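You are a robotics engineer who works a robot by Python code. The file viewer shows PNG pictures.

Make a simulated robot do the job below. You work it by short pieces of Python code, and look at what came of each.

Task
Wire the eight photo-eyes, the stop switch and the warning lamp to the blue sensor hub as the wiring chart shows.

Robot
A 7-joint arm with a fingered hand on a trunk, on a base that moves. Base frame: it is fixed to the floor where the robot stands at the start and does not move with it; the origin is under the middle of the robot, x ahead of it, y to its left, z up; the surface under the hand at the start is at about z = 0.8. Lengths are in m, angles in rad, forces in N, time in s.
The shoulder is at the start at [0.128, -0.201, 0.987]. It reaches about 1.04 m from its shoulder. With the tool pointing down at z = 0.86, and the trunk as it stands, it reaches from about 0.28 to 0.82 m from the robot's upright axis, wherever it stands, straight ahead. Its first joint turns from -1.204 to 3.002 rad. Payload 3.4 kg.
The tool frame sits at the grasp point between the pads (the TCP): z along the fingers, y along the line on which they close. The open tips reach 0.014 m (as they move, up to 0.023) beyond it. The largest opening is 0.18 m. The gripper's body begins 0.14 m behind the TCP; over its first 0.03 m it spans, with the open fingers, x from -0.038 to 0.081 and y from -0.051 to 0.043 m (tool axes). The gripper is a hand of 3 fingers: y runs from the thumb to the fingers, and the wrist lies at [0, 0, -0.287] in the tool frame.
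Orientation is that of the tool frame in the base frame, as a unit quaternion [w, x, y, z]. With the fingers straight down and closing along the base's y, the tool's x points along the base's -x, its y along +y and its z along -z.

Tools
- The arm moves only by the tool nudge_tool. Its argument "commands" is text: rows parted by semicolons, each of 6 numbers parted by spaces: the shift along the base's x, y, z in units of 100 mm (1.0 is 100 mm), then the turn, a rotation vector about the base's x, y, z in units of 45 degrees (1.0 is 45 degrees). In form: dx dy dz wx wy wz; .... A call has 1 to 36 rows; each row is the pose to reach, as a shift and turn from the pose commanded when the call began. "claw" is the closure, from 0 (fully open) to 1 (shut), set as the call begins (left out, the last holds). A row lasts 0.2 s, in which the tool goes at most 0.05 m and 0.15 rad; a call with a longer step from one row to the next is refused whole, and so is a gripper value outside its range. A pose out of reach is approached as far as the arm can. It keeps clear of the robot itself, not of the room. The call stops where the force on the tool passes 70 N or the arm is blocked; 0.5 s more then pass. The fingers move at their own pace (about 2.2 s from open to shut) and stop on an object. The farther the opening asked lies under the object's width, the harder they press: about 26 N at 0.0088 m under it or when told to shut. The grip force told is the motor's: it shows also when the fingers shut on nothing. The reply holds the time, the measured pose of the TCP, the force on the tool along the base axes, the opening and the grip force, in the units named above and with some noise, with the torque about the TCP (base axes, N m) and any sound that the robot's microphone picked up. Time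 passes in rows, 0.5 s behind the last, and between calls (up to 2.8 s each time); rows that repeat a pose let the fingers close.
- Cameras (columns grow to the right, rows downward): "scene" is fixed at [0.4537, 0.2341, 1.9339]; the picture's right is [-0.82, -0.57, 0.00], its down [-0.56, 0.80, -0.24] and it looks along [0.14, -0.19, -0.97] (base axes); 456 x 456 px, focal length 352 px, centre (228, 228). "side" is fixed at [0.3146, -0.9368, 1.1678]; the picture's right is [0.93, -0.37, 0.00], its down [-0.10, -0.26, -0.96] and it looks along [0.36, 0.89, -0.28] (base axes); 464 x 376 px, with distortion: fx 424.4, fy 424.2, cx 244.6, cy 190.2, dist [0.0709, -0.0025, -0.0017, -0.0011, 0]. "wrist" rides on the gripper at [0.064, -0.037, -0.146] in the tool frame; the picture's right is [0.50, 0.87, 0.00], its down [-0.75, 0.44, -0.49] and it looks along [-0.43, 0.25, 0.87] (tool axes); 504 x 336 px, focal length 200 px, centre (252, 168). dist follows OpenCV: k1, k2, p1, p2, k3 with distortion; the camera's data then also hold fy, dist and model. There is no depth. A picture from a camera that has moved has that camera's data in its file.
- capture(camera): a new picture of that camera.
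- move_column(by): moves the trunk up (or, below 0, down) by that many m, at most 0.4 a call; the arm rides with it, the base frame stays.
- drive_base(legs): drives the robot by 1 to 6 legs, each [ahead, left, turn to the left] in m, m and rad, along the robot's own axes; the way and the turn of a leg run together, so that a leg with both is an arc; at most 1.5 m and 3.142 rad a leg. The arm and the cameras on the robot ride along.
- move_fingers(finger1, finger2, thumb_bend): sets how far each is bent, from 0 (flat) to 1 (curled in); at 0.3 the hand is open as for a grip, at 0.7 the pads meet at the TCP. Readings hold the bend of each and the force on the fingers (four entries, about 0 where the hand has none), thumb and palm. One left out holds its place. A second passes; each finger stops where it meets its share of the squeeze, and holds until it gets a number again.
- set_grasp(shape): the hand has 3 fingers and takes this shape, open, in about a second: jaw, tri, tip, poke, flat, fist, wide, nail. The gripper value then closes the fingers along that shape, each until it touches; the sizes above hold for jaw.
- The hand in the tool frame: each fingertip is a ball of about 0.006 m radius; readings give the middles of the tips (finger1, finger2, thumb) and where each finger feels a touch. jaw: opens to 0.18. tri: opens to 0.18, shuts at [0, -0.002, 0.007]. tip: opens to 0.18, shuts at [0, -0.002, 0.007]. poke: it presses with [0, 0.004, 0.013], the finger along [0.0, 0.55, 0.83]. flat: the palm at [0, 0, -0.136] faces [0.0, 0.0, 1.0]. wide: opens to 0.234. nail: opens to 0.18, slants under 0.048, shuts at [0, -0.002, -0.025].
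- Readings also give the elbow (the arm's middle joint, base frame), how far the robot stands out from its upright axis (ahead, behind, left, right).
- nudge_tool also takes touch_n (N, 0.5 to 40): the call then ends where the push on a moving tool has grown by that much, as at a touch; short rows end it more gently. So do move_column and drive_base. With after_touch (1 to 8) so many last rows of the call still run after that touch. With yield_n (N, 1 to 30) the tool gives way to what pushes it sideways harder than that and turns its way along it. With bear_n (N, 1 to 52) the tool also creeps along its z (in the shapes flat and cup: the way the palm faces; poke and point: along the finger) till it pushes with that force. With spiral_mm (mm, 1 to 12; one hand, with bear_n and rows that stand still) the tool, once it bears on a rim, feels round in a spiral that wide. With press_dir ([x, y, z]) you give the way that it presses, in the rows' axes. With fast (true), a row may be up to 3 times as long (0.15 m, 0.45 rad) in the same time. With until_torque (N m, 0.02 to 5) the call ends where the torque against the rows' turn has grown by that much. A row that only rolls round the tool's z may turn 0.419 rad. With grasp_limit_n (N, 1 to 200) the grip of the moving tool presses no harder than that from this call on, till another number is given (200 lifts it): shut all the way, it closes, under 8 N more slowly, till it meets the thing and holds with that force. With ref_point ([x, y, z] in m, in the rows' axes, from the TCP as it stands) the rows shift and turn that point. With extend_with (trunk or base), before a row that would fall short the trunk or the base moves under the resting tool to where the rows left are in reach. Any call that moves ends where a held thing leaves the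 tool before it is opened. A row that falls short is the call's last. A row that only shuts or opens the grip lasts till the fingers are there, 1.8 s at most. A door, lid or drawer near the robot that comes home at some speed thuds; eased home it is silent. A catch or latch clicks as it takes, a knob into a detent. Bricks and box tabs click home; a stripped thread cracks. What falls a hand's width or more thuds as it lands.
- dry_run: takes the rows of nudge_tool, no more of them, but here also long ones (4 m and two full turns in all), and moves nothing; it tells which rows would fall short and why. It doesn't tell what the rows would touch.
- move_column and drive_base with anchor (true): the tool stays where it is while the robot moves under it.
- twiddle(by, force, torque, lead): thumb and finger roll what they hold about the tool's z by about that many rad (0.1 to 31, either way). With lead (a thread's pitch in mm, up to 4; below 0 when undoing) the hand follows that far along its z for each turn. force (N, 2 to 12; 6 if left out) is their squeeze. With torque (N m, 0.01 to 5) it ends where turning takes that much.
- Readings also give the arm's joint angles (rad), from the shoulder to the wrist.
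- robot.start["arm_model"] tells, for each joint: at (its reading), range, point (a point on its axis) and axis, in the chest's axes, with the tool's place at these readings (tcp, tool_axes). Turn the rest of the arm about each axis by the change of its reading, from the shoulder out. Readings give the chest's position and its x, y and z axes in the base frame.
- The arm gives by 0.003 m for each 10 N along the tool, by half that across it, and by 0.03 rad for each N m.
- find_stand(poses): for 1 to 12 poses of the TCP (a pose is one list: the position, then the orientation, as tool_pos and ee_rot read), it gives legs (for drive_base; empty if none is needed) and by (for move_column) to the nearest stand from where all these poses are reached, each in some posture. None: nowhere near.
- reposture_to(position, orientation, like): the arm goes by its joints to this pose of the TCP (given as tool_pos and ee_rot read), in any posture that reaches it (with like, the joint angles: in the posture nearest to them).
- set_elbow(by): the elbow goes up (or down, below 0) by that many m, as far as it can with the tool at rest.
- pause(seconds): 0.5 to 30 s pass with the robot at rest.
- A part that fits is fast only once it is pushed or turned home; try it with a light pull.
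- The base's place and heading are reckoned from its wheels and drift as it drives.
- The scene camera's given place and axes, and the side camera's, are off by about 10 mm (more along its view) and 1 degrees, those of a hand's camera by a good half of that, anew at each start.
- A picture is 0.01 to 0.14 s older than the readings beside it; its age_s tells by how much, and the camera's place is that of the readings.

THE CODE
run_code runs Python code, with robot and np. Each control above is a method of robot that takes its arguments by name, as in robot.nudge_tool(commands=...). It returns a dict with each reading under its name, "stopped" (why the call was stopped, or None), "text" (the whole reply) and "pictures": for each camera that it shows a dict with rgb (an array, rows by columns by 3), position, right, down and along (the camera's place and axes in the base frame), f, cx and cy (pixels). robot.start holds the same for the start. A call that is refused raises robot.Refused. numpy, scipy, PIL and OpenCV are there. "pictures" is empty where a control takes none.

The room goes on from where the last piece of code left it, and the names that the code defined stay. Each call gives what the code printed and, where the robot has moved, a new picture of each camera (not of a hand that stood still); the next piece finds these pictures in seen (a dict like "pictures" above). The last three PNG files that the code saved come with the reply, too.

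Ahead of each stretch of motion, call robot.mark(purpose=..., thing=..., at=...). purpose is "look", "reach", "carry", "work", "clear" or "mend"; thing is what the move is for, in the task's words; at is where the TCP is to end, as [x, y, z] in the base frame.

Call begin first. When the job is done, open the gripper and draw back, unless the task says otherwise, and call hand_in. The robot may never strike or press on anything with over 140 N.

Request:
begin()

```text
The code runs in /workdir/runs/start0.
t: 0.0
tool_pos: [0.4277, -0.3055, 1.0652]
ee_rot: [0.0, 0.0, 1.0, 0.0]
force: [0.6, 0.1, 0.1]
ft_torque: [-0.02, -0.01, -0.01]
finger_gap: 0.1799
grip_force: 0.1
shape: jaw
bend: [0.3, 0.3, 0.3]
finger forces: [0.0, 0.0, 0.0, 0.1, 0.0, 0.0]
fingertips: [[0.0829, 0.0477, 0.0071], [-0.0833, 0.0485, 0.0077], [0.0001, -0.0964, 0.0067]]
joint angles: [0.606, 2.553, 0.065, 1.813, -0.557, 1.632, 1.758]
elbow: [0.0846, -0.4132, 1.3084]
trunk travel left (down, up): [-0.1, 0.442]
robot x, y, heading: [0.0015, -0.0033, -0.0]
stands out: [0.519, 0.255, 0.237, 0.496]
chest position: [0.1123, -0.0046, 0.9942]
chest axes: [[0.9301, 0.0017, -0.3674], [0.0, 1.0, 0.0046], [0.3674, -0.0043, 0.9301]]
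at 0 s; pictures: scene, wrist, side
```

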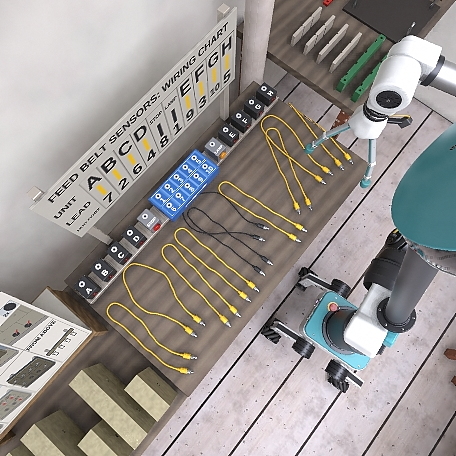

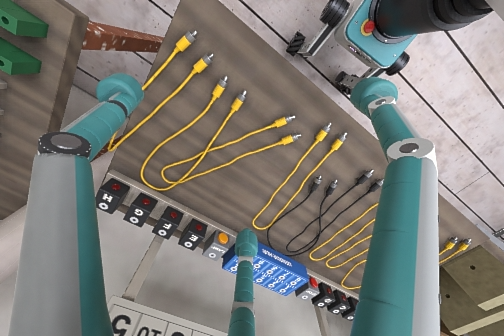

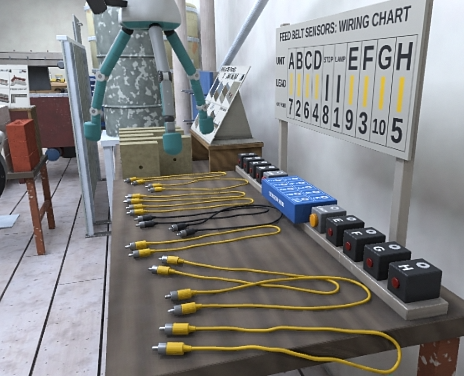

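```python
from PIL import Image
import cv2, os, time
print(os.getcwd())
print(robot.start.keys())
for k,v in robot.start.items():
    if k not in('pictures','text'): print(k, v)
for c,p in robot.start['pictures'].items():
    print(c,{k:(v if k!='rgb' else v.shape) for k,v in p.items()})
def save(p,name,box=None,s=3):
    im=Image.fromarray(p['rgb'] if isinstance(p,dict) else p)
    if box: im=im.crop(box)
    im=im.resize((int(im.width*s),int(im.height*s)),Image.LANCZOS); im.save(name)
P=robot.start['pictures']
save(P['scene'],'a.png',(20,0,380,400),3.5)
save(P['side'],'b.png',None,3)
save(P['wrist'],'c.png',None,3)
```

```text
/workdir/runs/start0
dict_keys(['stopped', 'text', 't', 'tool_pos', 'ee_rot', 'force', 'ft_torque', 'finger_gap', 'grip_force', 'shape', 'bend', 'finger forces', 'fingertips', 'joint angles', 'elbow', 'trunk travel left (down, up)', 'robot x, y, heading', 'stands out', 'chest position', 'chest axes', 'pictures', 'arm_model'])
stopped None
t 0.0
tool_pos [0.4277, -0.3055, 1.0652]
ee_rot [0.0, 0.0, 1.0, 0.0]
force [0.6, 0.1, 0.1]
ft_torque [-0.02, -0.01, -0.01]
finger_gap 0.1799
grip_force 0.1
shape jaw
bend [0.3, 0.3, 0.3]
finger forces [0.0, 0.0, 0.0, 0.1, 0.0, 0.0]
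fingertips [[0.0829, 0.0477, 0.0071], [-0.0833, 0.0485, 0.0077], [0.0001, -0.0964, 0.0067]]
joint angles [0.606, 2.553, 0.065, 1.813, -0.557, 1.632, 1.758]
elbow [0.0846, -0.4132, 1.3084]
trunk travel left (down, up) [-0.1, 0.442]
robot x, y, heading [0.0015, -0.0033, -0.0]
stands out [0.519, 0.255, 0.237, 0.496]
chest position [0.1123, -0.0046, 0.9942]
chest axes [[0.9301, 0.0017, -0.3674], [0.0, 1.0, 0.0046], [0.3674, -0.0043, 0.9301]]
arm_model {'at': [0.60511, 2.55289, 0.06475, 1.8134, -0.55676, 1.63223, 1.75772], 'range': [[-1.15192, 2.96706], [-0.40143, 2.56563], [-2.56563, 2.56563], [0.03491, 2.51327], [-2.86234, 2.86234], [-2.00713, 2.00713], [-3.00197, 3.00197]], 'point': [[0.0162, -0.1215, 0.0002], [0.016, -0.1964, 0.0005], [-0.039, -0.2601, 0.0795], [-0.1417, -0.4069, 0.2832], [-0.0493, -0.4025, 0.3567], [0.1542, -0.2924, 0.4525], [0.1745, -0.2929, 0.4014]], 'axis': [[-0.0017, -1.0, 0.0043], [-0.8204, -0.0011, -0.5718], [-0.4765, -0.5516, 0.6847], [-0.3685, 0.8323, 0.4141], [0.8893, 0.186, 0.4177], [-0.1699, 0.9826, -0.0758], [0.3692, -0.0079, -0.9293]], 'slides': [False, False, False, False, False, False, False], 'tcp': [0.2603, -0.2947, 0.1856], 'tool_axes': [[-0.9294, 0.0, -0.3692], [0.0029, 1.0, -0.0073], [0.3692, -0.0079, -0.9293]]}
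scene {'position': array([0.4537, 0.2341, 1.9339]), 'right': array([-0.8193, -0.5734,  0.    ]), 'down': array([-0.5573,  0.7962, -0.2358]), 'along': array([ 0.1352, -0.1932, -0.9718]), 'f': 352.1, 'cx': 228.0, 'cy': 228.0, 'age_s': 0.023, 'rgb': (456, 456, 3)}
wrist {'position': array([ 0.3647, -0.3411,  1.2106]), 'right': array([-0.5001,  0.866 ,  0.0036]), 'down': array([0.7546, 0.4338, 0.4923]), 'along': array([ 0.4247,  0.2489, -0.8704]), 'f': 200.3, 'cx': 252.0, 'cy': 168.0, 'age_s': 0.04, 'rgb': (336, 504, 3)}
side {'position': array([ 0.3146, -0.9368,  1.1678]), 'right': array([ 0.929 , -0.3702,  0.    ]), 'down': array([-0.1033, -0.2593, -0.9603]), 'along': array([ 0.3554,  0.8921, -0.2791]), 'f': 424.4, 'cx': 244.6, 'cy': 190.2, 'fy': 424.2, 'dist': array([ 0.0709, -0.0025, -0.0017, -0.0011,  0.    ]), 'model': 'radial', 'age_s': 0.026, 'rgb': (376, 464, 3)}
at 0 s; pictures: a.png, b.png, c.png
```

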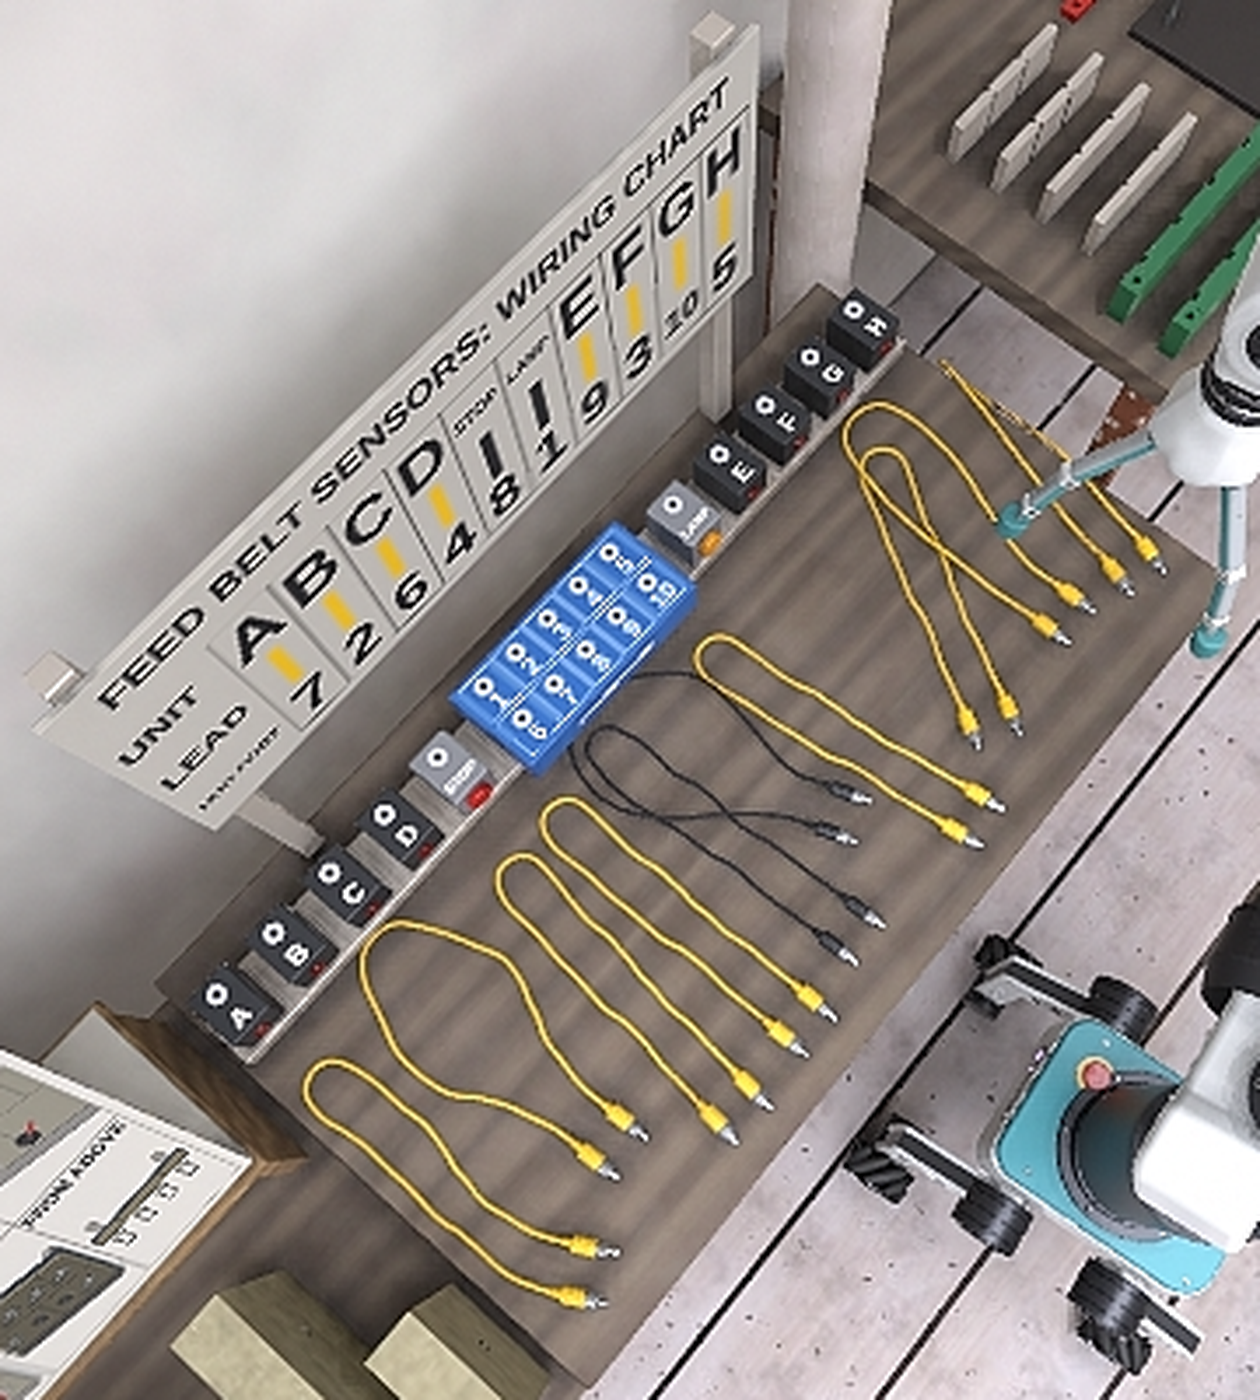

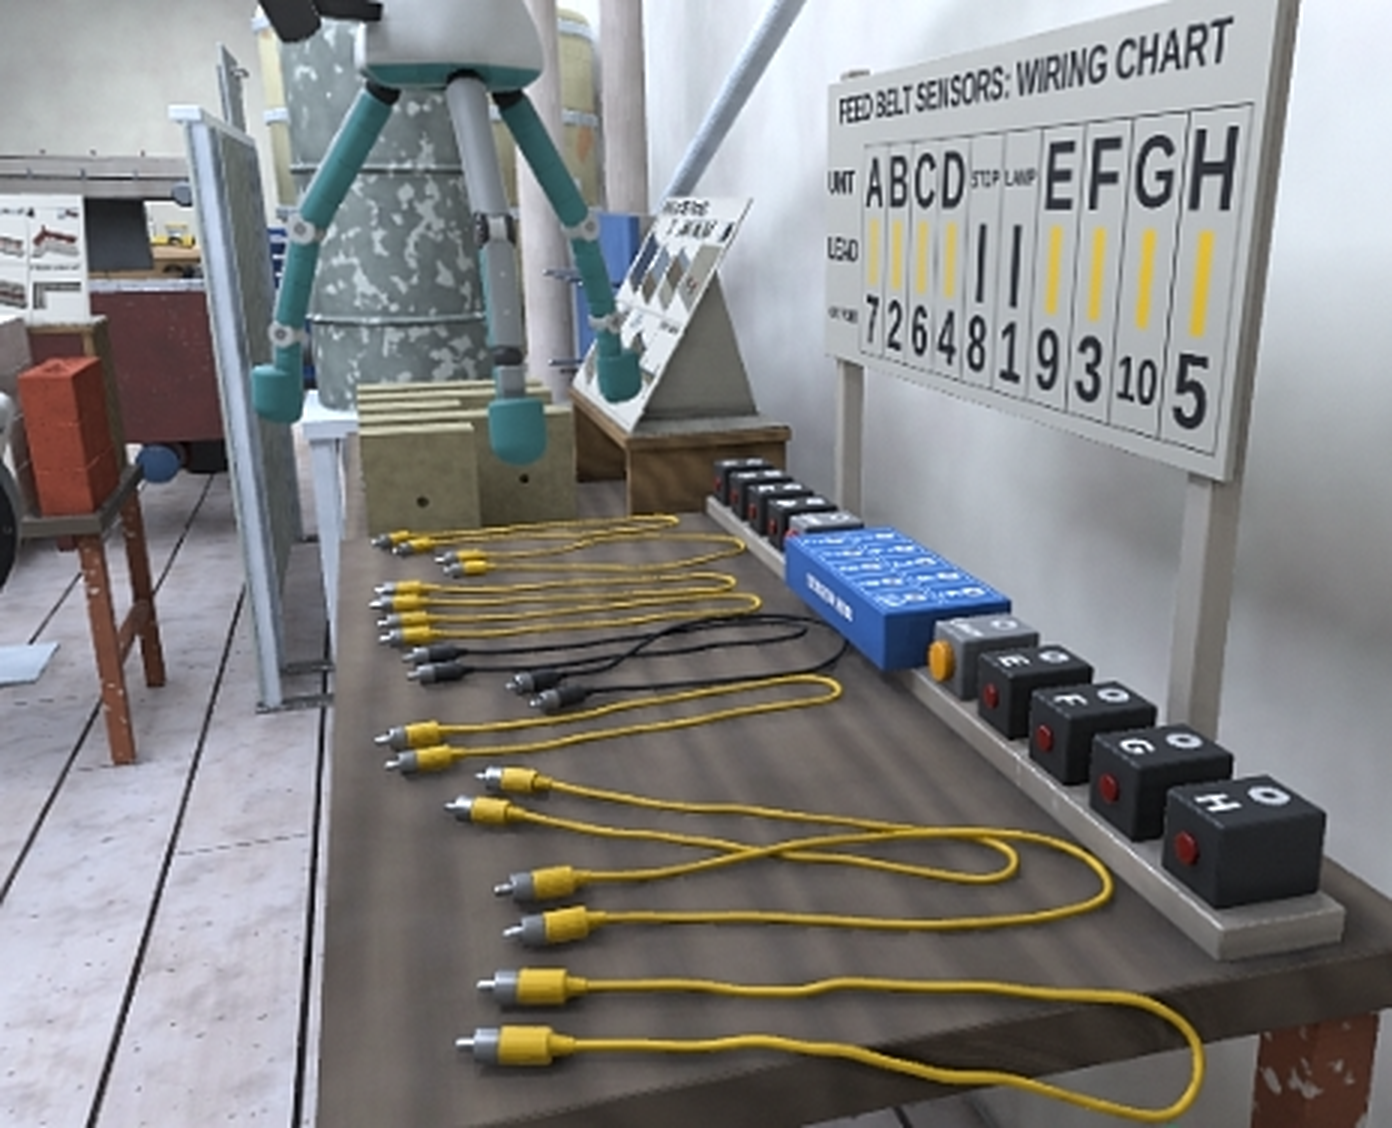

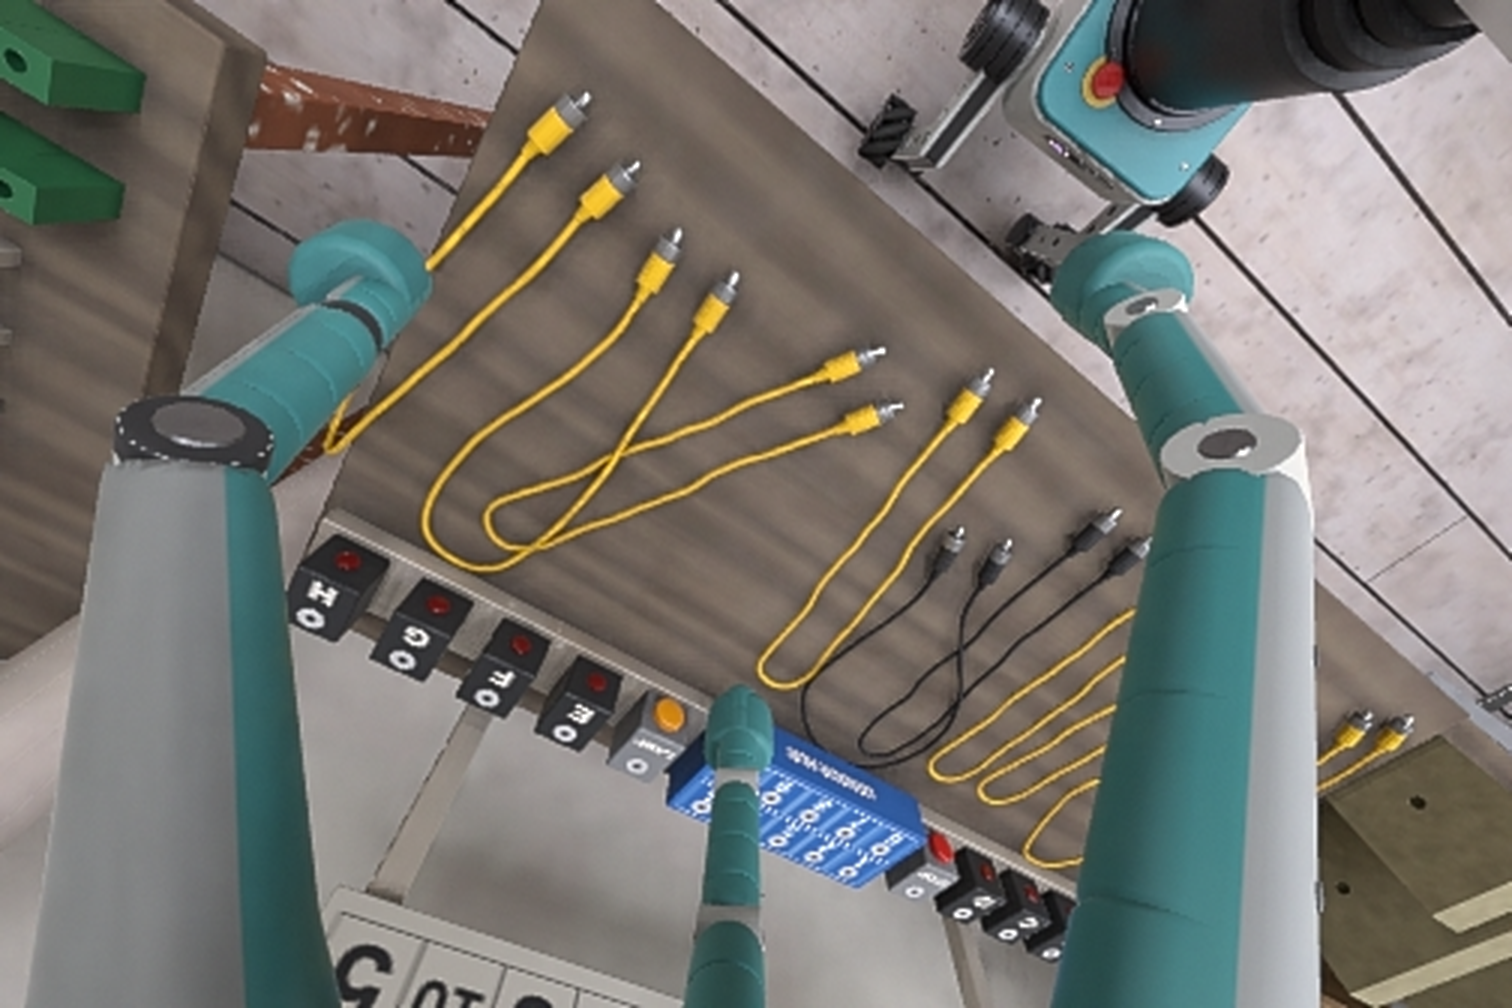

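```python
def avg(cam,n=6):
    ims=[]
    for i in range(n):
        r=robot.capture(camera=cam)
        p=r['pictures'][cam]; ims.append(p['rgb'].astype(float))
    q=dict(p); q['rgb']=np.clip(np.mean(ims,0)+.5,0,255).astype(np.uint8)
    return q,r
t0=time.time()
S0,r=avg('scene'); D0,r=avg('side'); W0,r=avg('wrist')
print(time.time()-t0, r['text'])
save(S0,'a.png',(135,130,245,240),10)
save(D0,'b.png',(130,240,250,370),9)
save(W0,'c.png',(140,10,320,160),7)
```

```text
8.774877786636353 taken
at 0 s; pictures: a.png, b.png, c.png
```

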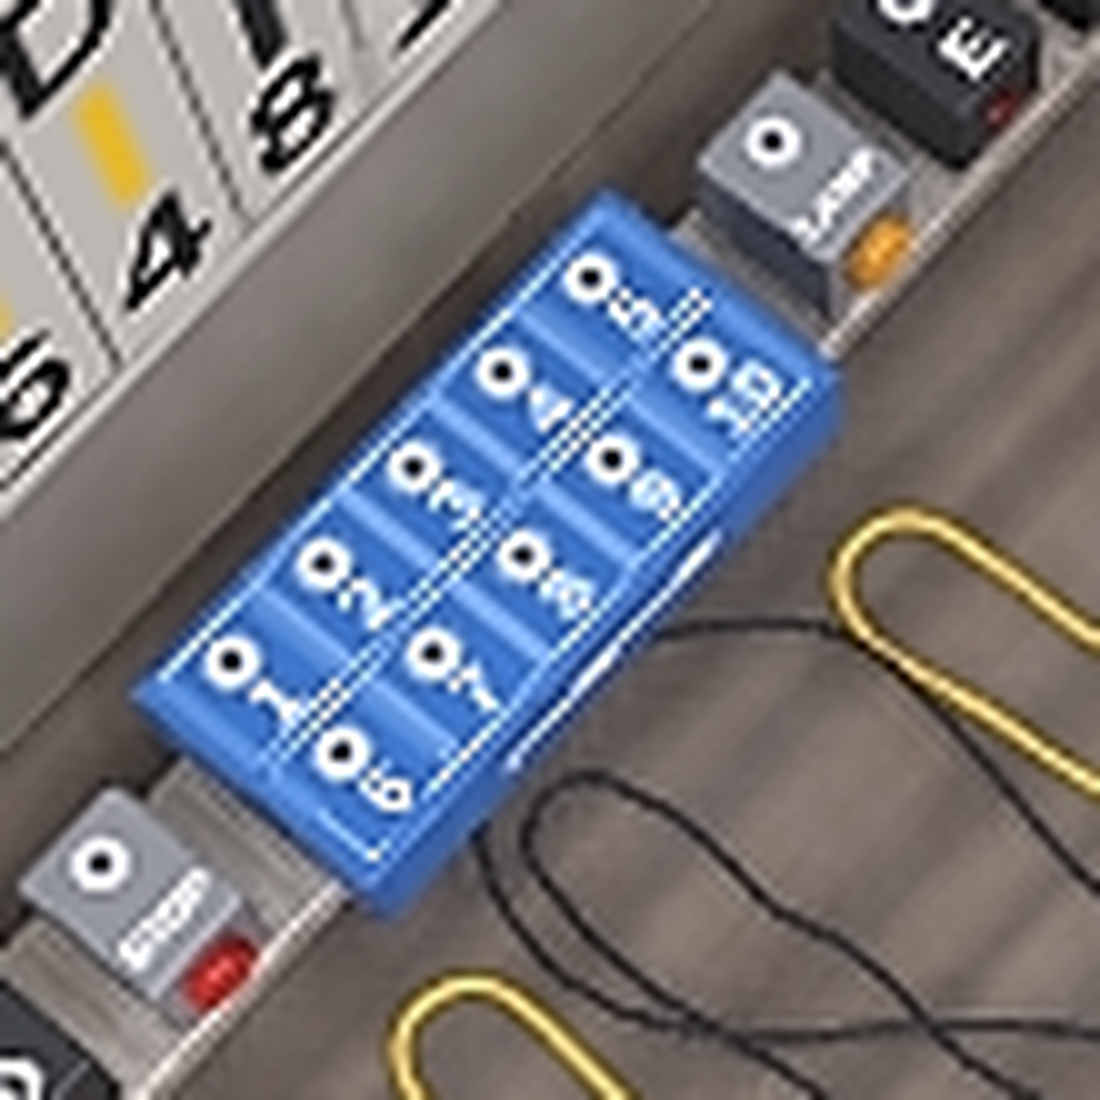

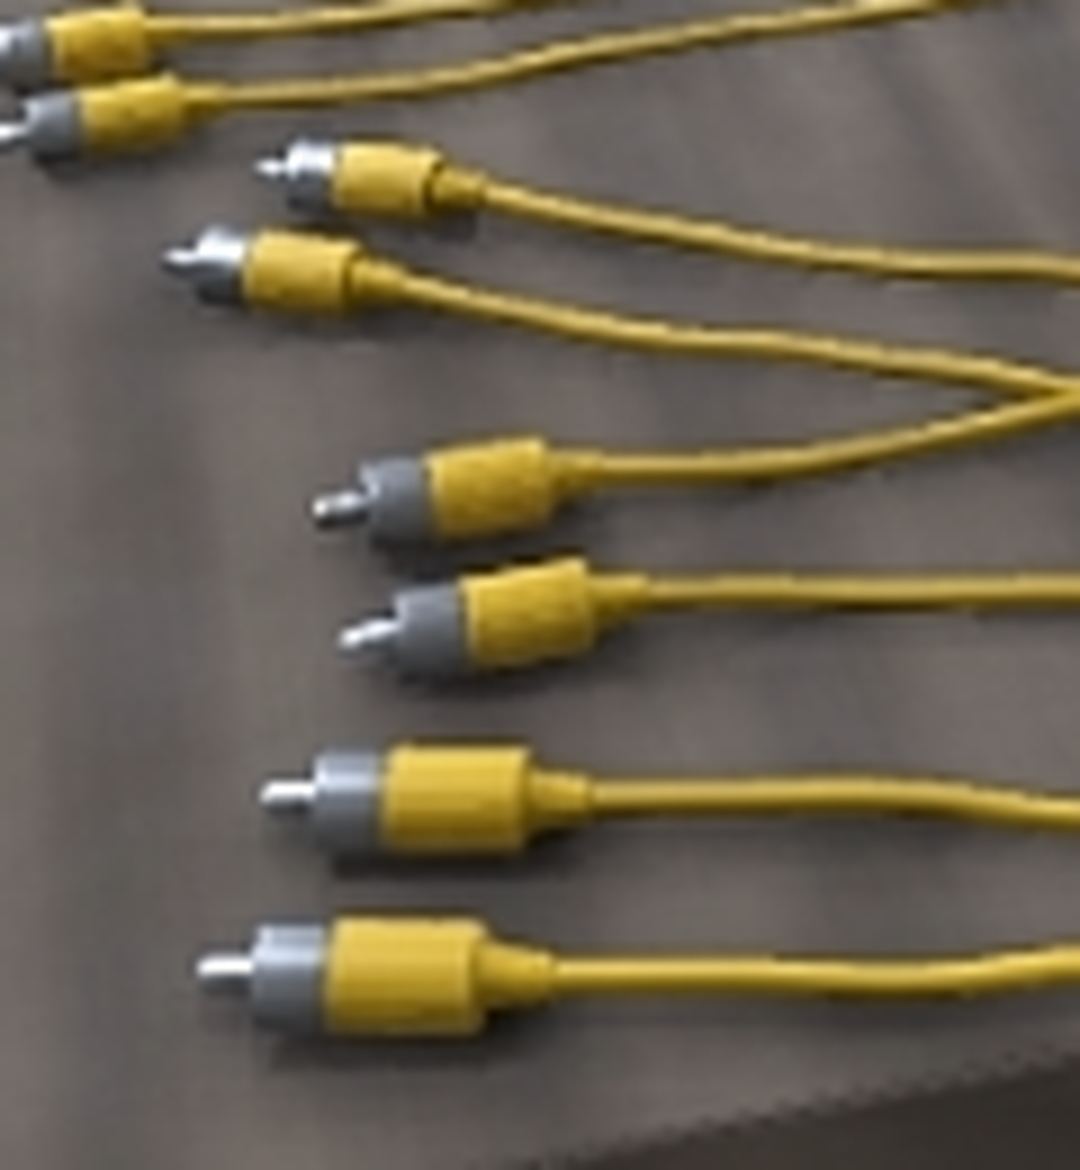

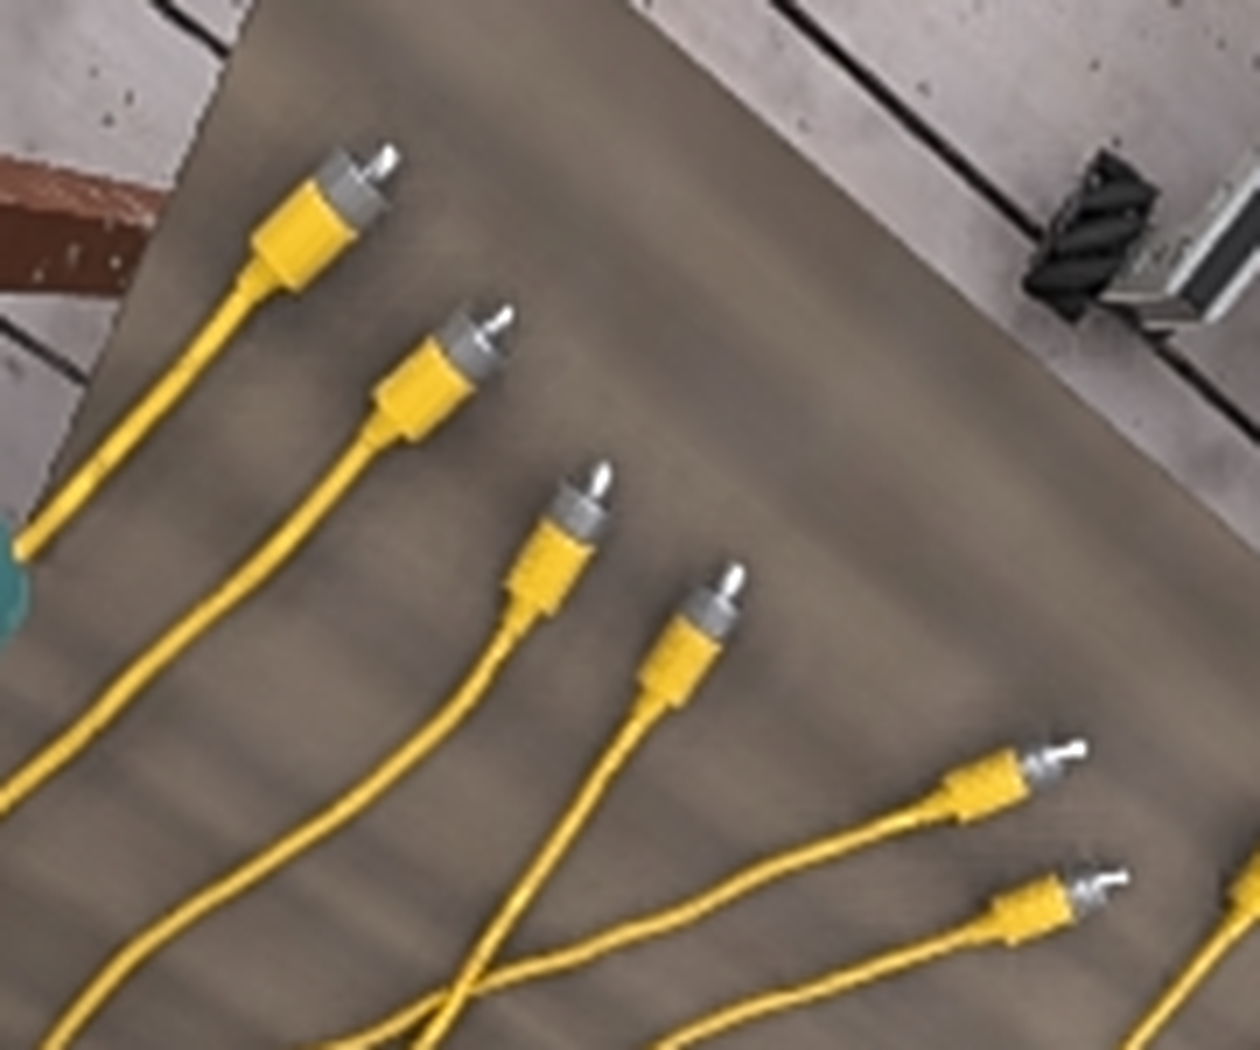

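```python
from scipy.spatial.transform import Rotation as Rot
from scipy.optimize import least_squares
from scipy import ndimage as ndi
from PIL import ImageDraw
def camR(p): 
    M=np.array([p['right'],p['down'],p['along']],float)
    U,_,Vt=np.linalg.svd(M); return U@Vt
def proj(p,X):
    X=np.atleast_2d(X); c=(X-p['position'])@camR(p).T
    x=c[:,0]/c[:,2]; y=c[:,1]/c[:,2]
    if 'dist' in p:
        k1,k2,p1,p2,k3=p['dist']; r2=x*x+y*y; k=1+k1*r2+k2*r2**2+k3*r2**3
        x,y=x*k+2*p1*x*y+p2*(r2+2*x*x), y*k+p1*(r2+2*y*y)+2*p2*x*y
    return np.c_[x*p['f']+p['cx'], y*p.get('fy',p['f'])+p['cy']]
def ray(p,u,v):
    x=(u-p['cx'])/p['f']; y=(v-p['cy'])/p.get('fy',p['f'])
    if 'dist' in p:
        x,y=cv2.undistortPoints(np.array([[[x,y]]],float),np.eye(3),np.array(p['dist'],float))[0,0]
    d=np.array([x,y,1.])@camR(p); return d/np.linalg.norm(d)
def onz(p,u,v,z):
    d=ray(p,u,v); return p['position']+d*(z-p['position'][2])/d[2]
def tri(obs):
    A=np.zeros((3,3));b=np.zeros(3)
    for p,uv in obs:
        d=ray(p,*uv); M=np.eye(3)-np.outer(d,d); A+=M; b+=M@p['position']
    return np.linalg.solve(A,b)
# continuous pixel coords: pixel i spans [i,i+1]
def ringc(p,u,v,R):
    g=p['rgb'].astype(float).min(2)
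    for it in range(8):
        yy,xx=np.mgrid[0:g.shape[0],0:g.shape[1]]+.5
        m=np.clip(R+.5-np.hypot(xx-u,yy-v),0,1)
        loc=g[m>0]; w=m*np.clip(g-0.6*loc.max(),0,None)
        u,v=(w*xx).sum()/w.sum(),(w*yy).sum()/w.sum()
    return u,v
sc={'A':(216,994),'B':(273,934),'C':(329,874),'D':(384,815),'STOP':(437,757),'LAMP':(673,504),'E':(719,454),'F':(765,405),'G':(809,357),'H':(853,310),
 '1':(484,686),'2':(516,652),'3':(547,618),'4':(578,585),'5':(609,552),'6':(522,718),'7':(554,684),'8':(585,650),'9':(617,616),'10':(647,583)}
sc={k:(20+u/3.5,v/3.5) for k,(u,v) in sc.items()}
def darkc(p,u,v):
    g=cv2.cvtColor(p['rgb'],cv2.COLOR_RGB2GRAY).astype(float)
    # template: bright ring, dark centre
    best=None
    yy,xx=np.mgrid[int(v)-4:int(v)+5,int(u)-4:int(u)+5]
    G=g[yy,xx]
    def res(a):
        r=np.hypot(xx+.5-a[0],yy+.5-a[1])
        s=lambda t:1/(1+np.exp(-t/0.3))
        m=a[2]+(a[3]-a[2])*s(r-a[5])+(a[4]-a[3])*s(r-a[6])
        return ((m-G)*(np.hypot(xx+.5-u,yy+.5-v)<3.4)).ravel()
    a=least_squares(res,[u,v,20,240,80,1.0,2.6]).x
    return a
for k in sc:
    a=darkc(S0,*sc[k]); print(k,np.round(sc[k],2),np.round(a,2)); sc[k]=(a[0],a[1])
save(W0,'a.png',(85,170,235,270),9)
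save(W0,'b.png',(215,230,365,330),9)
save(D0,'c.png',(230,140,460,310),6)
```

```text
A [ 81.71 284.  ] [ 81.93 284.24 -37.7  281.82 -33.4    1.09   3.16]
B [ 98.   266.86] [  98.16  266.7   -26.44  286.16 -103.17    1.06    3.2 ]
C [114.   249.71] [114.2  249.49 -34.8  284.88 -84.55   1.02   3.14]
D [129.71 232.86] [ 129.81  232.73  -59.7   283.28 -201.47    0.94    3.28]
STOP [144.86 216.29] [145.04 216.37 -77.41 277.16  96.37   0.88   2.85]
LAMP [212.29 144.  ] [212.27 144.17 -46.02 298.32 113.27   0.96   2.47]
E [225.43 129.71] [225.61 129.8  -19.07 313.91   9.13   1.02   2.53]
F [238.57 115.71] [238.68 115.79 -26.81 299.13   9.99   0.94   2.53]
G [251.14 102.  ] [251.51 102.07 -63.28 323.79   1.33   0.94   2.43]
H [263.71  88.57] [ 263.99   88.55 -147.46  279.7    12.87    0.66    2.55]
1 [158.29 196.  ] [158.17 196.15 -61.24 301.63  90.46   0.97   2.58]
2 [167.43 186.29] [167.34 186.38 -35.45 292.44  77.     0.92   2.61]
3 [176.29 176.57] [176.38 176.73 -30.99 308.66  83.35   0.97   2.46]
4 [185.14 167.14] [185.25 167.19 -64.31 289.06  72.4    0.87   2.6 ]
5 [194.   157.71] [ 194.05  157.84 -158.66  290.8    79.71    0.72    2.53]
6 [169.14 205.14] [169.18 205.26 -85.05 286.97  56.57   0.87   2.79]
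7 [178.29 195.43] [178.32 195.36 -40.82 292.    92.23   0.91   2.61]
8 [187.14 185.71] [187.37 185.58 -26.61 315.68  92.51   0.97   2.43]
9 [196.29 176.  ] [196.22 175.93 -79.74 299.9   95.31   0.89   2.48]
10 [204.86 166.57] [ 204.97  166.42 -138.76  278.98   59.15    0.7     2.68]
at 0 s; pictures: a.png, b.png, c.png
```

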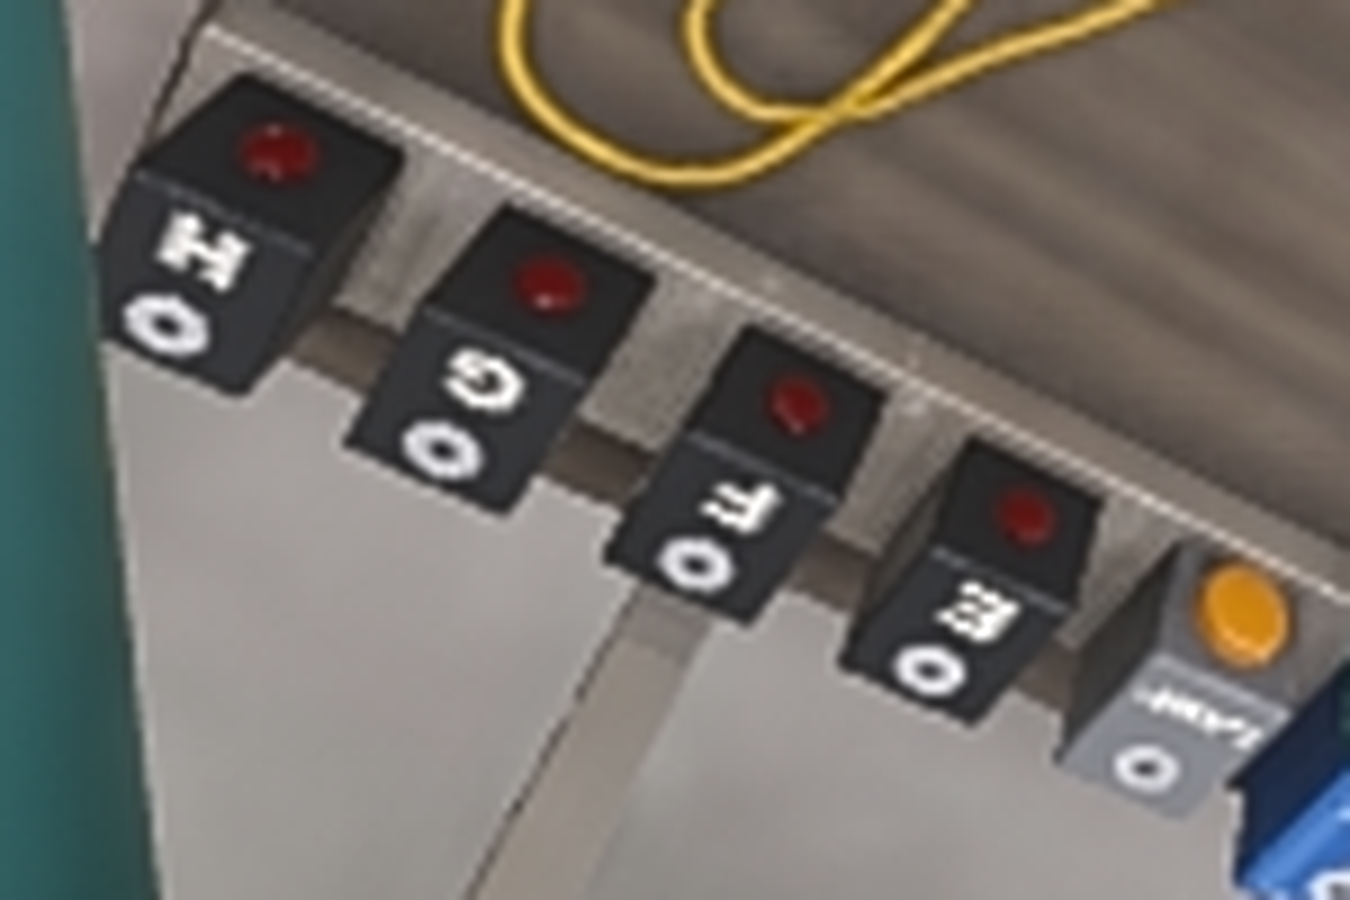

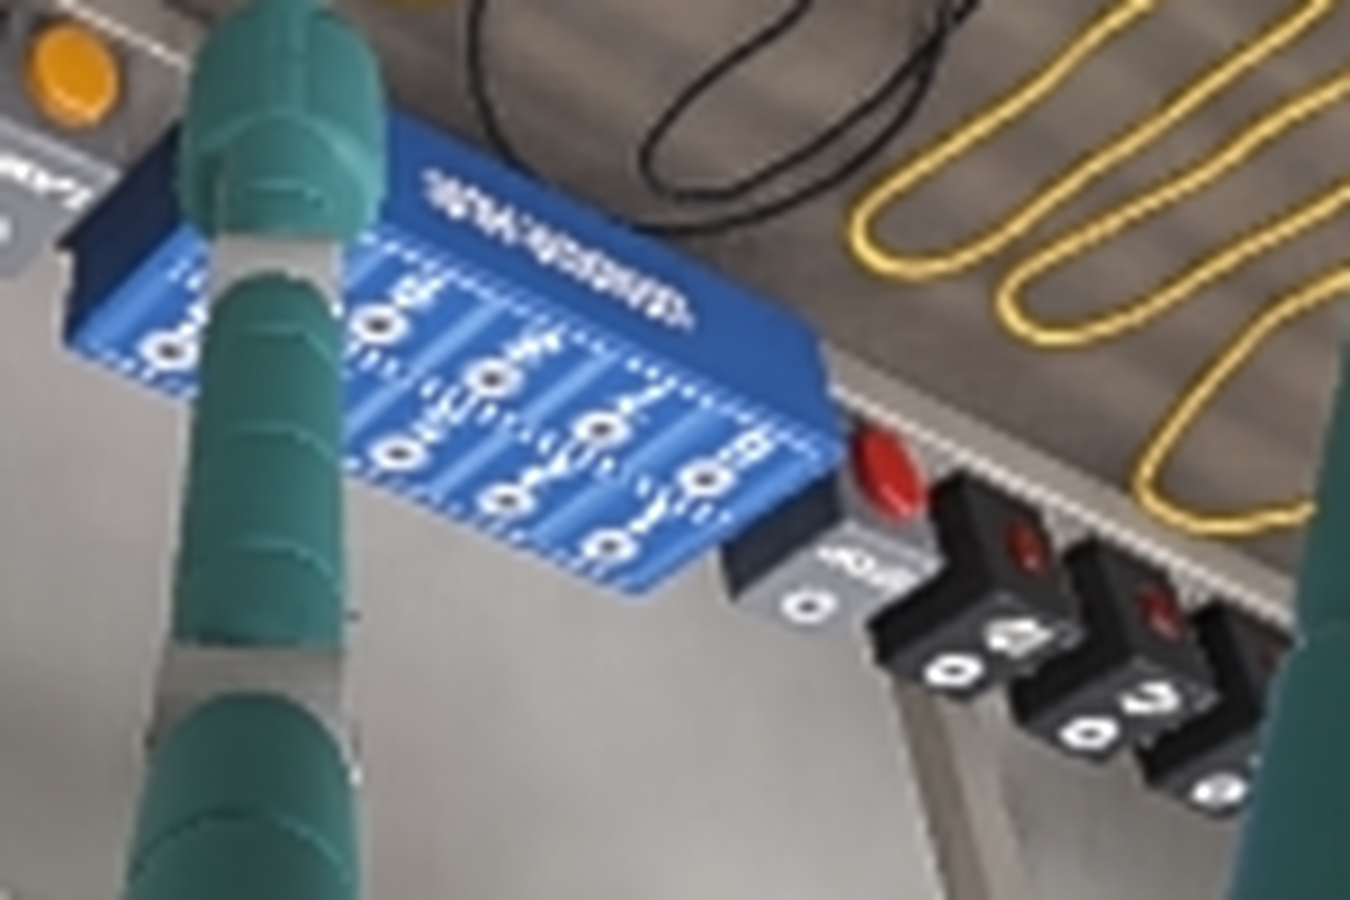

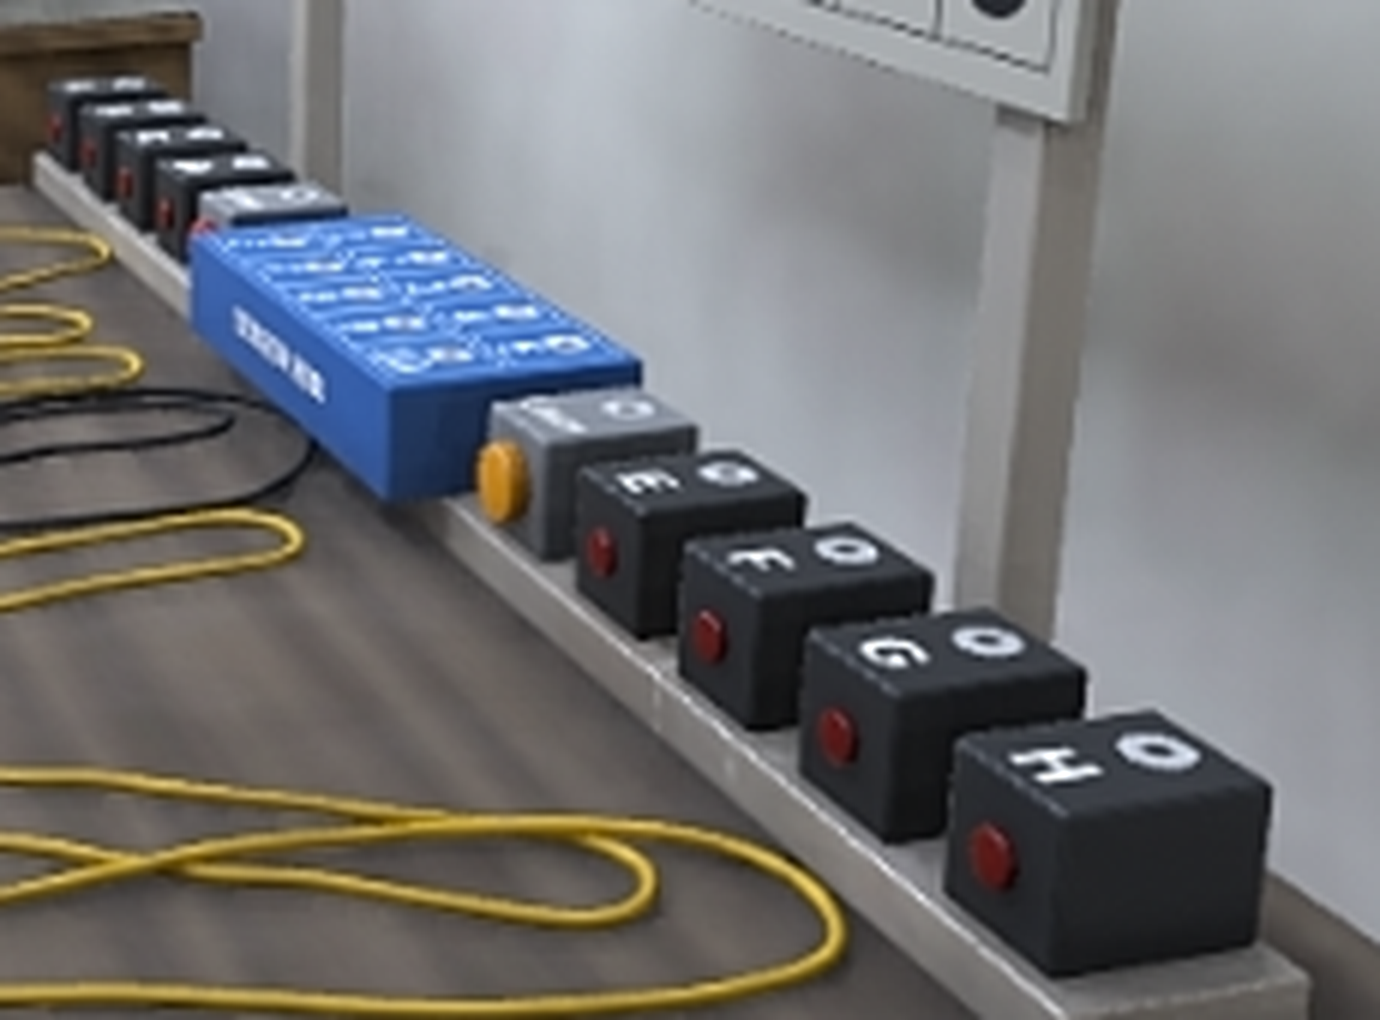

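```python
wr={'H':(85+167/9,170+326/9),'G':(85+442/9,170+451/9),'F':(85+696/9,170+565/9),'E':(85+930/9,170+671/9),'LAMP':(85+1147/9,170+768/9),
 '5':(215+171/9,230+351/9),'9':(215+380/9,230+326/9),'8':(215+492/9,230+378/9),'7':(215+601/9,230+428/9),'6':(215+705/9,230+479/9),
 '3':(215+399/9,230+453/9),'2':(215+507/9,230+500/9),'1':(215+609/9,230+546/9),'STOP':(215+808/9,230+607/9),'D':(215+953/9,230+670/9),'C':(215+1088/9,230+733/9)}
sd={'H':(230+1158/6,140+750/6),'G':(230+989/6,140+641/6),'F':(230+847/6,140+549/6),'E':(230+728/6,140+472/6),'LAMP':(230+629/6,140+409/6),
 '5':(230+568/6,140+345/6),'10':(230+451/6,140+355/6),'4':(230+517/6,140+312/6),'9':(230+405/6,140+322/6),'STOP':(230+299/6,140+194/6),'D':(230+251/6,140+162/6),'C':(230+205/6,140+133/6),'B':(230+167/6,140+107/6),'A':(230+129/6,140+83/6)}
def ymask(p):
    f=p['rgb'].astype(float); return np.clip(((f[...,0]+f[...,1])/2-f[...,2]-35)/50,0,1)
def blobs(p,rad):
    m=ymask(p); M=cv2.resize(m,None,fx=4,fy=4,interpolation=cv2.INTER_CUBIC)>0.5
    k=cv2.getStructuringElement(cv2.MORPH_ELLIPSE,(int(rad*8)|1,)*2)
    O=cv2.morphologyEx(M.astype(np.uint8),cv2.MORPH_OPEN,k)
    n,l,st,c=cv2.connectedComponentsWithStats(O)
    return [((c[i]+.5)/4,st[i,4]/16) for i in range(1,n)]
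for p,rad in((S0,1.9),(W0,2.4),(D0,2.3)):
    print([(np.round(c,1).tolist(),round(a)) for c,a in blobs(p,rad)])
for k in sc:
    o=[(S0,sc[k])]+([(W0,wr[k])] if k in wr else [])+([(D0,sd[k])] if k in sd else [])
    print(k,len(o),np.round(tri(o),4))
```

```text
[([227.0, 62.1], 45), ([214.2, 74.7], 43), ([201.2, 88.4], 47), ([187.8, 101.8], 49), ([268.0, 138.3], 17), ([146.2, 144.5], 55), ([223.1, 155.3], 26), ([347.4, 156.4], 36), ([131.7, 159.4], 56), ([337.7, 162.3], 36), ([325.2, 169.3], 38), ([116.8, 174.5], 60), ([318.1, 178.2], 37), ([101.6, 189.8], 61), ([307.7, 201.4], 36), ([296.2, 205.4], 37), ([298.5, 226.3], 43), ([292.0, 236.7], 42), ([250.8, 284.4], 46), ([242.7, 294.9], 44), ([232.9, 309.1], 47), ([196.5, 318.7], 47), ([223.4, 318.9], 47), ([188.1, 329.9], 48), ([186.0, 355.9], 48), ([182.7, 370.3], 51)]
[([181.7, 45.3], 170), ([199.0, 67.1], 146), ([217.5, 92.5], 122), ([236.2, 105.8], 106), ([279.6, 122.9], 103), ([321.0, 136.5], 93), ([286.4, 140.6], 95), ([336.4, 145.5], 89), ([204.7, 152.6], 71), ([183.8, 179.2], 52), ([173.5, 184.0], 19), ([223.1, 238.3], 83), ([449.6, 246.0], 49), ([463.1, 247.4], 49)]
[([400.7, 93.0], 147), ([140.9, 180.5], 34), ([158.2, 187.2], 59), ([137.9, 203.9], 174), ([313.4, 219.9], 71), ([143.5, 248.1], 158), ([173.9, 259.8], 86), ([164.6, 270.0], 100), ([294.8, 277.1], 43), ([330.1, 279.0], 44), ([263.4, 283.3], 36), ([246.8, 284.1], 33), ([185.6, 293.4], 126), ([190.3, 307.1], 144), ([183.0, 328.2], 201), ([177.8, 347.8], 242)]
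A 2 [0.8686 0.4122 0.8734]
B 2 [0.863  0.3439 0.8728]
C 3 [0.8587 0.2725 0.8711]
D 3 [0.8526 0.2036 0.87  ]
STOP 3 [0.8461 0.1347 0.8696]
LAMP 3 [ 0.8168 -0.1926  0.8645]
E 3 [ 0.81   -0.2623  0.8643]
F 3 [ 0.8038 -0.3323  0.8632]
G 3 [ 0.7975 -0.4026  0.8621]
H 3 [ 0.791  -0.4725  0.8613]
1 2 [0.8532 0.0581 0.8612]
2 2 [0.8493 0.0145 0.8603]
3 2 [ 0.8456 -0.0294  0.8595]
4 2 [ 0.8409 -0.0689  0.8687]
5 3 [ 0.838  -0.1173  0.8652]
6 2 [0.8053 0.0628 0.8619]
7 2 [0.8016 0.0192 0.8602]
8 2 [ 0.7977 -0.0247  0.8595]
9 3 [ 0.7935 -0.0686  0.8666]
10 2 [ 0.7892 -0.1075  0.8681]
at 0 s; pictures: none, as the robot has not moved
```

```python
def qR(q): return Rot.from_quat([q[1],q[2],q[3],q[0]]).as_matrix()
def Rq(R):
    q=Rot.from_matrix(R).as_quat(); return [q[3],q[0],q[1],q[2]]
ps={0:(347.4,156.4),1:(337.7,162.3),2:(325.2,169.3),3:(318.1,178.2),4:(307.7,201.4),5:(296.2,205.4),6:(298.5,226.3),7:(292.0,236.7),12:(250.8,284.4),13:(242.7,294.9),14:(232.9,309.1),15:(223.4,318.9),16:(196.5,318.7),17:(188.1,329.9),18:(186.0,355.9),19:(182.7,370.3)}
pw={0:(181.7,45.3),1:(199.0,67.1),2:(217.5,92.5),3:(236.2,105.8),4:(279.6,122.9),5:(286.4,140.6),6:(321.0,136.5),7:(336.4,145.5),18:(449.6,246),19:(463.1,247.4)}
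pd={0:(177.8,347.8),1:(183,328.2),2:(190.3,307.1),3:(185.6,293.4),4:(164.6,270),5:(173.9,259.8)}
def adj(p,d):
    q=dict(p); R=camR(p); R2=Rot.from_rotvec(d[3:6]).as_matrix()@R
    q['position']=p['position']+d[:3]@R; q['right'],q['down'],q['along']=R2; return q
units=['A','B','C','D','STOP','LAMP','E','F','G','H']
def socks(a):
    # a: x0,y0,yaw,zu,zh,pitch,off,hp,hx1,hx2,hy
    c=np.array([a[0],a[1],0]); ex=np.array([np.cos(a[2]),np.sin(a[2]),0]); ey=np.array([-np.sin(a[2]),np.cos(a[2]),0]); o={}
    for i,k in enumerate(units):
        s=(a[6]+(4-i)*a[5]) if i<5 else -(a[6]+(i-5)*a[5])
        o[k]=c+ey*s+[0,0,a[3]]
    for i in range(10):
        o[str(i+1)]=c+ey*((2-i%5)*a[7]+a[10])+ex*(a[8] if i<5 else a[9])+[0,0,a[4]]
    return o
pk=list(ps)
def res(x):
    cs=[adj(S0,x[:6]),adj(W0,x[6:12]),adj(D0,x[12:18])]
    so=socks(x[18:29]); zp=x[29]; pl={k:np.r_[x[30+2*i:32+2*i],zp] for i,k in enumerate(pk)}
    r=[]
    for c,o,s in zip(cs,(sc,wr,sd),(.15,.25,.3)):
        for k in o: r+=list((proj(c,so[k])[0]-o[k])/s)
    for c,o,s in zip(cs,(ps,pw,pd),(.5,.8,1.)):
        for k in o: r+=list((proj(c,pl[k])[0]-o[k])/s)
    r+=list(x[:6]/[.006,.006,.012,.01,.01,.01])+list(x[6:12]/[.0035,.0035,.006,.006,.006,.006])+list(x[12:18]/[.006,.006,.012,.01,.01,.01])
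    return np.array(r)
x0=np.r_[np.zeros(18),[.83,-.03,-.09,.865,.865,.07,.165,.044,.015,-.033,0],.808,np.ravel([onz(S0,*ps[k],.808)[:2] for k in pk])]
f=least_squares(res,x0); x=f.x; np.set_printoptions(suppress=True,precision=4,linewidth=160)
sig=np.sqrt(np.diag(np.linalg.inv(f.jac.T@f.jac)))
print(f.cost,len(f.fun)); print(x[:18].reshape(3,6)); print(x[18:30]); print(sig[18:30])
SO=socks(x[18:29])
for k in SO: print(k,SO[k])
for i,k in enumerate(pk): print(k,x[30+2*i:32+2*i])
Sc,Wc,Dc=adj(S0,x[:6]),adj(W0,x[6:12]),adj(D0,x[12:18]); xBA=x.copy()
def ortho(p,z,xr,yr,mm=1.0):
    xs=np.arange(xr[1],xr[0],-mm/1000); ys=np.arange(yr[1],yr[0],-mm/1000)
    X,Y=np.meshgrid(xs,ys,indexing='ij'); uv=proj(p,np.c_[X.ravel(),Y.ravel(),np.full(X.size,z)])-.5
    return cv2.remap(p['rgb'],uv[:,0].reshape(X.shape).astype('f4'),uv[:,1].reshape(X.shape).astype('f4'),cv2.INTER_CUBIC)
def orthosave(p,z,xr,yr,mm,name,step=.05):
    im=Image.fromarray(ortho(p,z,xr,yr,mm)); d=ImageDraw.Draw(im)
    for xx in np.arange(np.ceil(xr[0]/step)*step,xr[1],step):
        v=(xr[1]-xx)*1000/mm; d.line([(0,v),(12,v)],fill='red'); d.text((14,v-5),'%.3f'%xx,fill='red')
    for yy in np.arange(np.ceil(yr[0]/step)*step,yr[1],step):
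        u=(yr[1]-yy)*1000/mm; d.line([(u,0),(u,12)],fill='red'); d.text((u-12,14),'%.3f'%yy,fill='red')
    if name: im.save(name)
    return im
orthosave(Sc,x[29],(.33,1.0),(-.62,.62),0.8,'a.png')
# chart corners
for nm,a,b in(('chartTR',(752/3.5+20,26/3.5),None),('BR',(752/3.5+20,275/3.5),(1228/3,481/3)),('BL',(218/3.5+20,829/3.5),(826/3,354/3)),('TL',(36/3.5+20,730/3.5),(829/3,85/3))):
    if b: print(nm,tri([(Sc,a),(Dc,b)]))
```

```text
11.002880710090839 182
[[ 0.0012 -0.0036 -0.0105 -0.0085 -0.0062 -0.0128]
 [ 0.0006  0.0002 -0.0025 -0.0033  0.0057  0.0088]
 [ 0.0001  0.0051  0.0144  0.0013  0.0027 -0.0056]]
[ 0.8254 -0.0396 -0.1     0.8697  0.8693  0.0696  0.1641  0.0438  0.0141 -0.0337 -0.0001  0.8111]
[0.0054 0.0043 0.0041 0.0051 0.005  0.0006 0.0015 0.0004 0.0003 0.0004 0.0003 0.0052]
A [0.8695 0.4006 0.8697]
B [0.8626 0.3314 0.8697]
C [0.8557 0.2621 0.8697]
D [0.8487 0.1929 0.8697]
STOP [0.8418 0.1237 0.8697]
LAMP [ 0.809  -0.203   0.8697]
E [ 0.802  -0.2722  0.8697]
F [ 0.7951 -0.3414  0.8697]
G [ 0.7881 -0.4107  0.8697]
H [ 0.7812 -0.4799  0.8697]
1 [0.8482 0.046  0.8693]
2 [0.8438 0.0024 0.8693]
3 [ 0.8394 -0.0411  0.8693]
4 [ 0.8351 -0.0846  0.8693]
5 [ 0.8307 -0.1282  0.8693]
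6 [0.8006 0.0507 0.8693]
7 [0.7962 0.0072 0.8693]
8 [ 0.7918 -0.0363  0.8693]
9 [ 0.7875 -0.0799  0.8693]
10 [ 0.7831 -0.1234  0.8693]
0 [ 0.4116 -0.4549]
1 [ 0.4278 -0.4162]
2 [ 0.4504 -0.3688]
3 [ 0.4539 -0.3265]
4 [ 0.4395 -0.234 ]
5 [ 0.4641 -0.1998]
6 [ 0.42   -0.1422]
7 [ 0.4193 -0.1   ]
12 [0.4464 0.1073]
13 [0.4495 0.1493]
14 [0.4507 0.2032]
15 [0.4585 0.2445]
16 [0.5282 0.2911]
17 [0.5303 0.3331]
18 [0.4914 0.3984]
19 [0.4754 0.4373]
BR [ 0.8351 -0.3716  1.0028]
BL [0.9001 0.2801 1.0026]
TL [0.9008 0.2816 1.2613]
at 0 s; pictures: a.png
```

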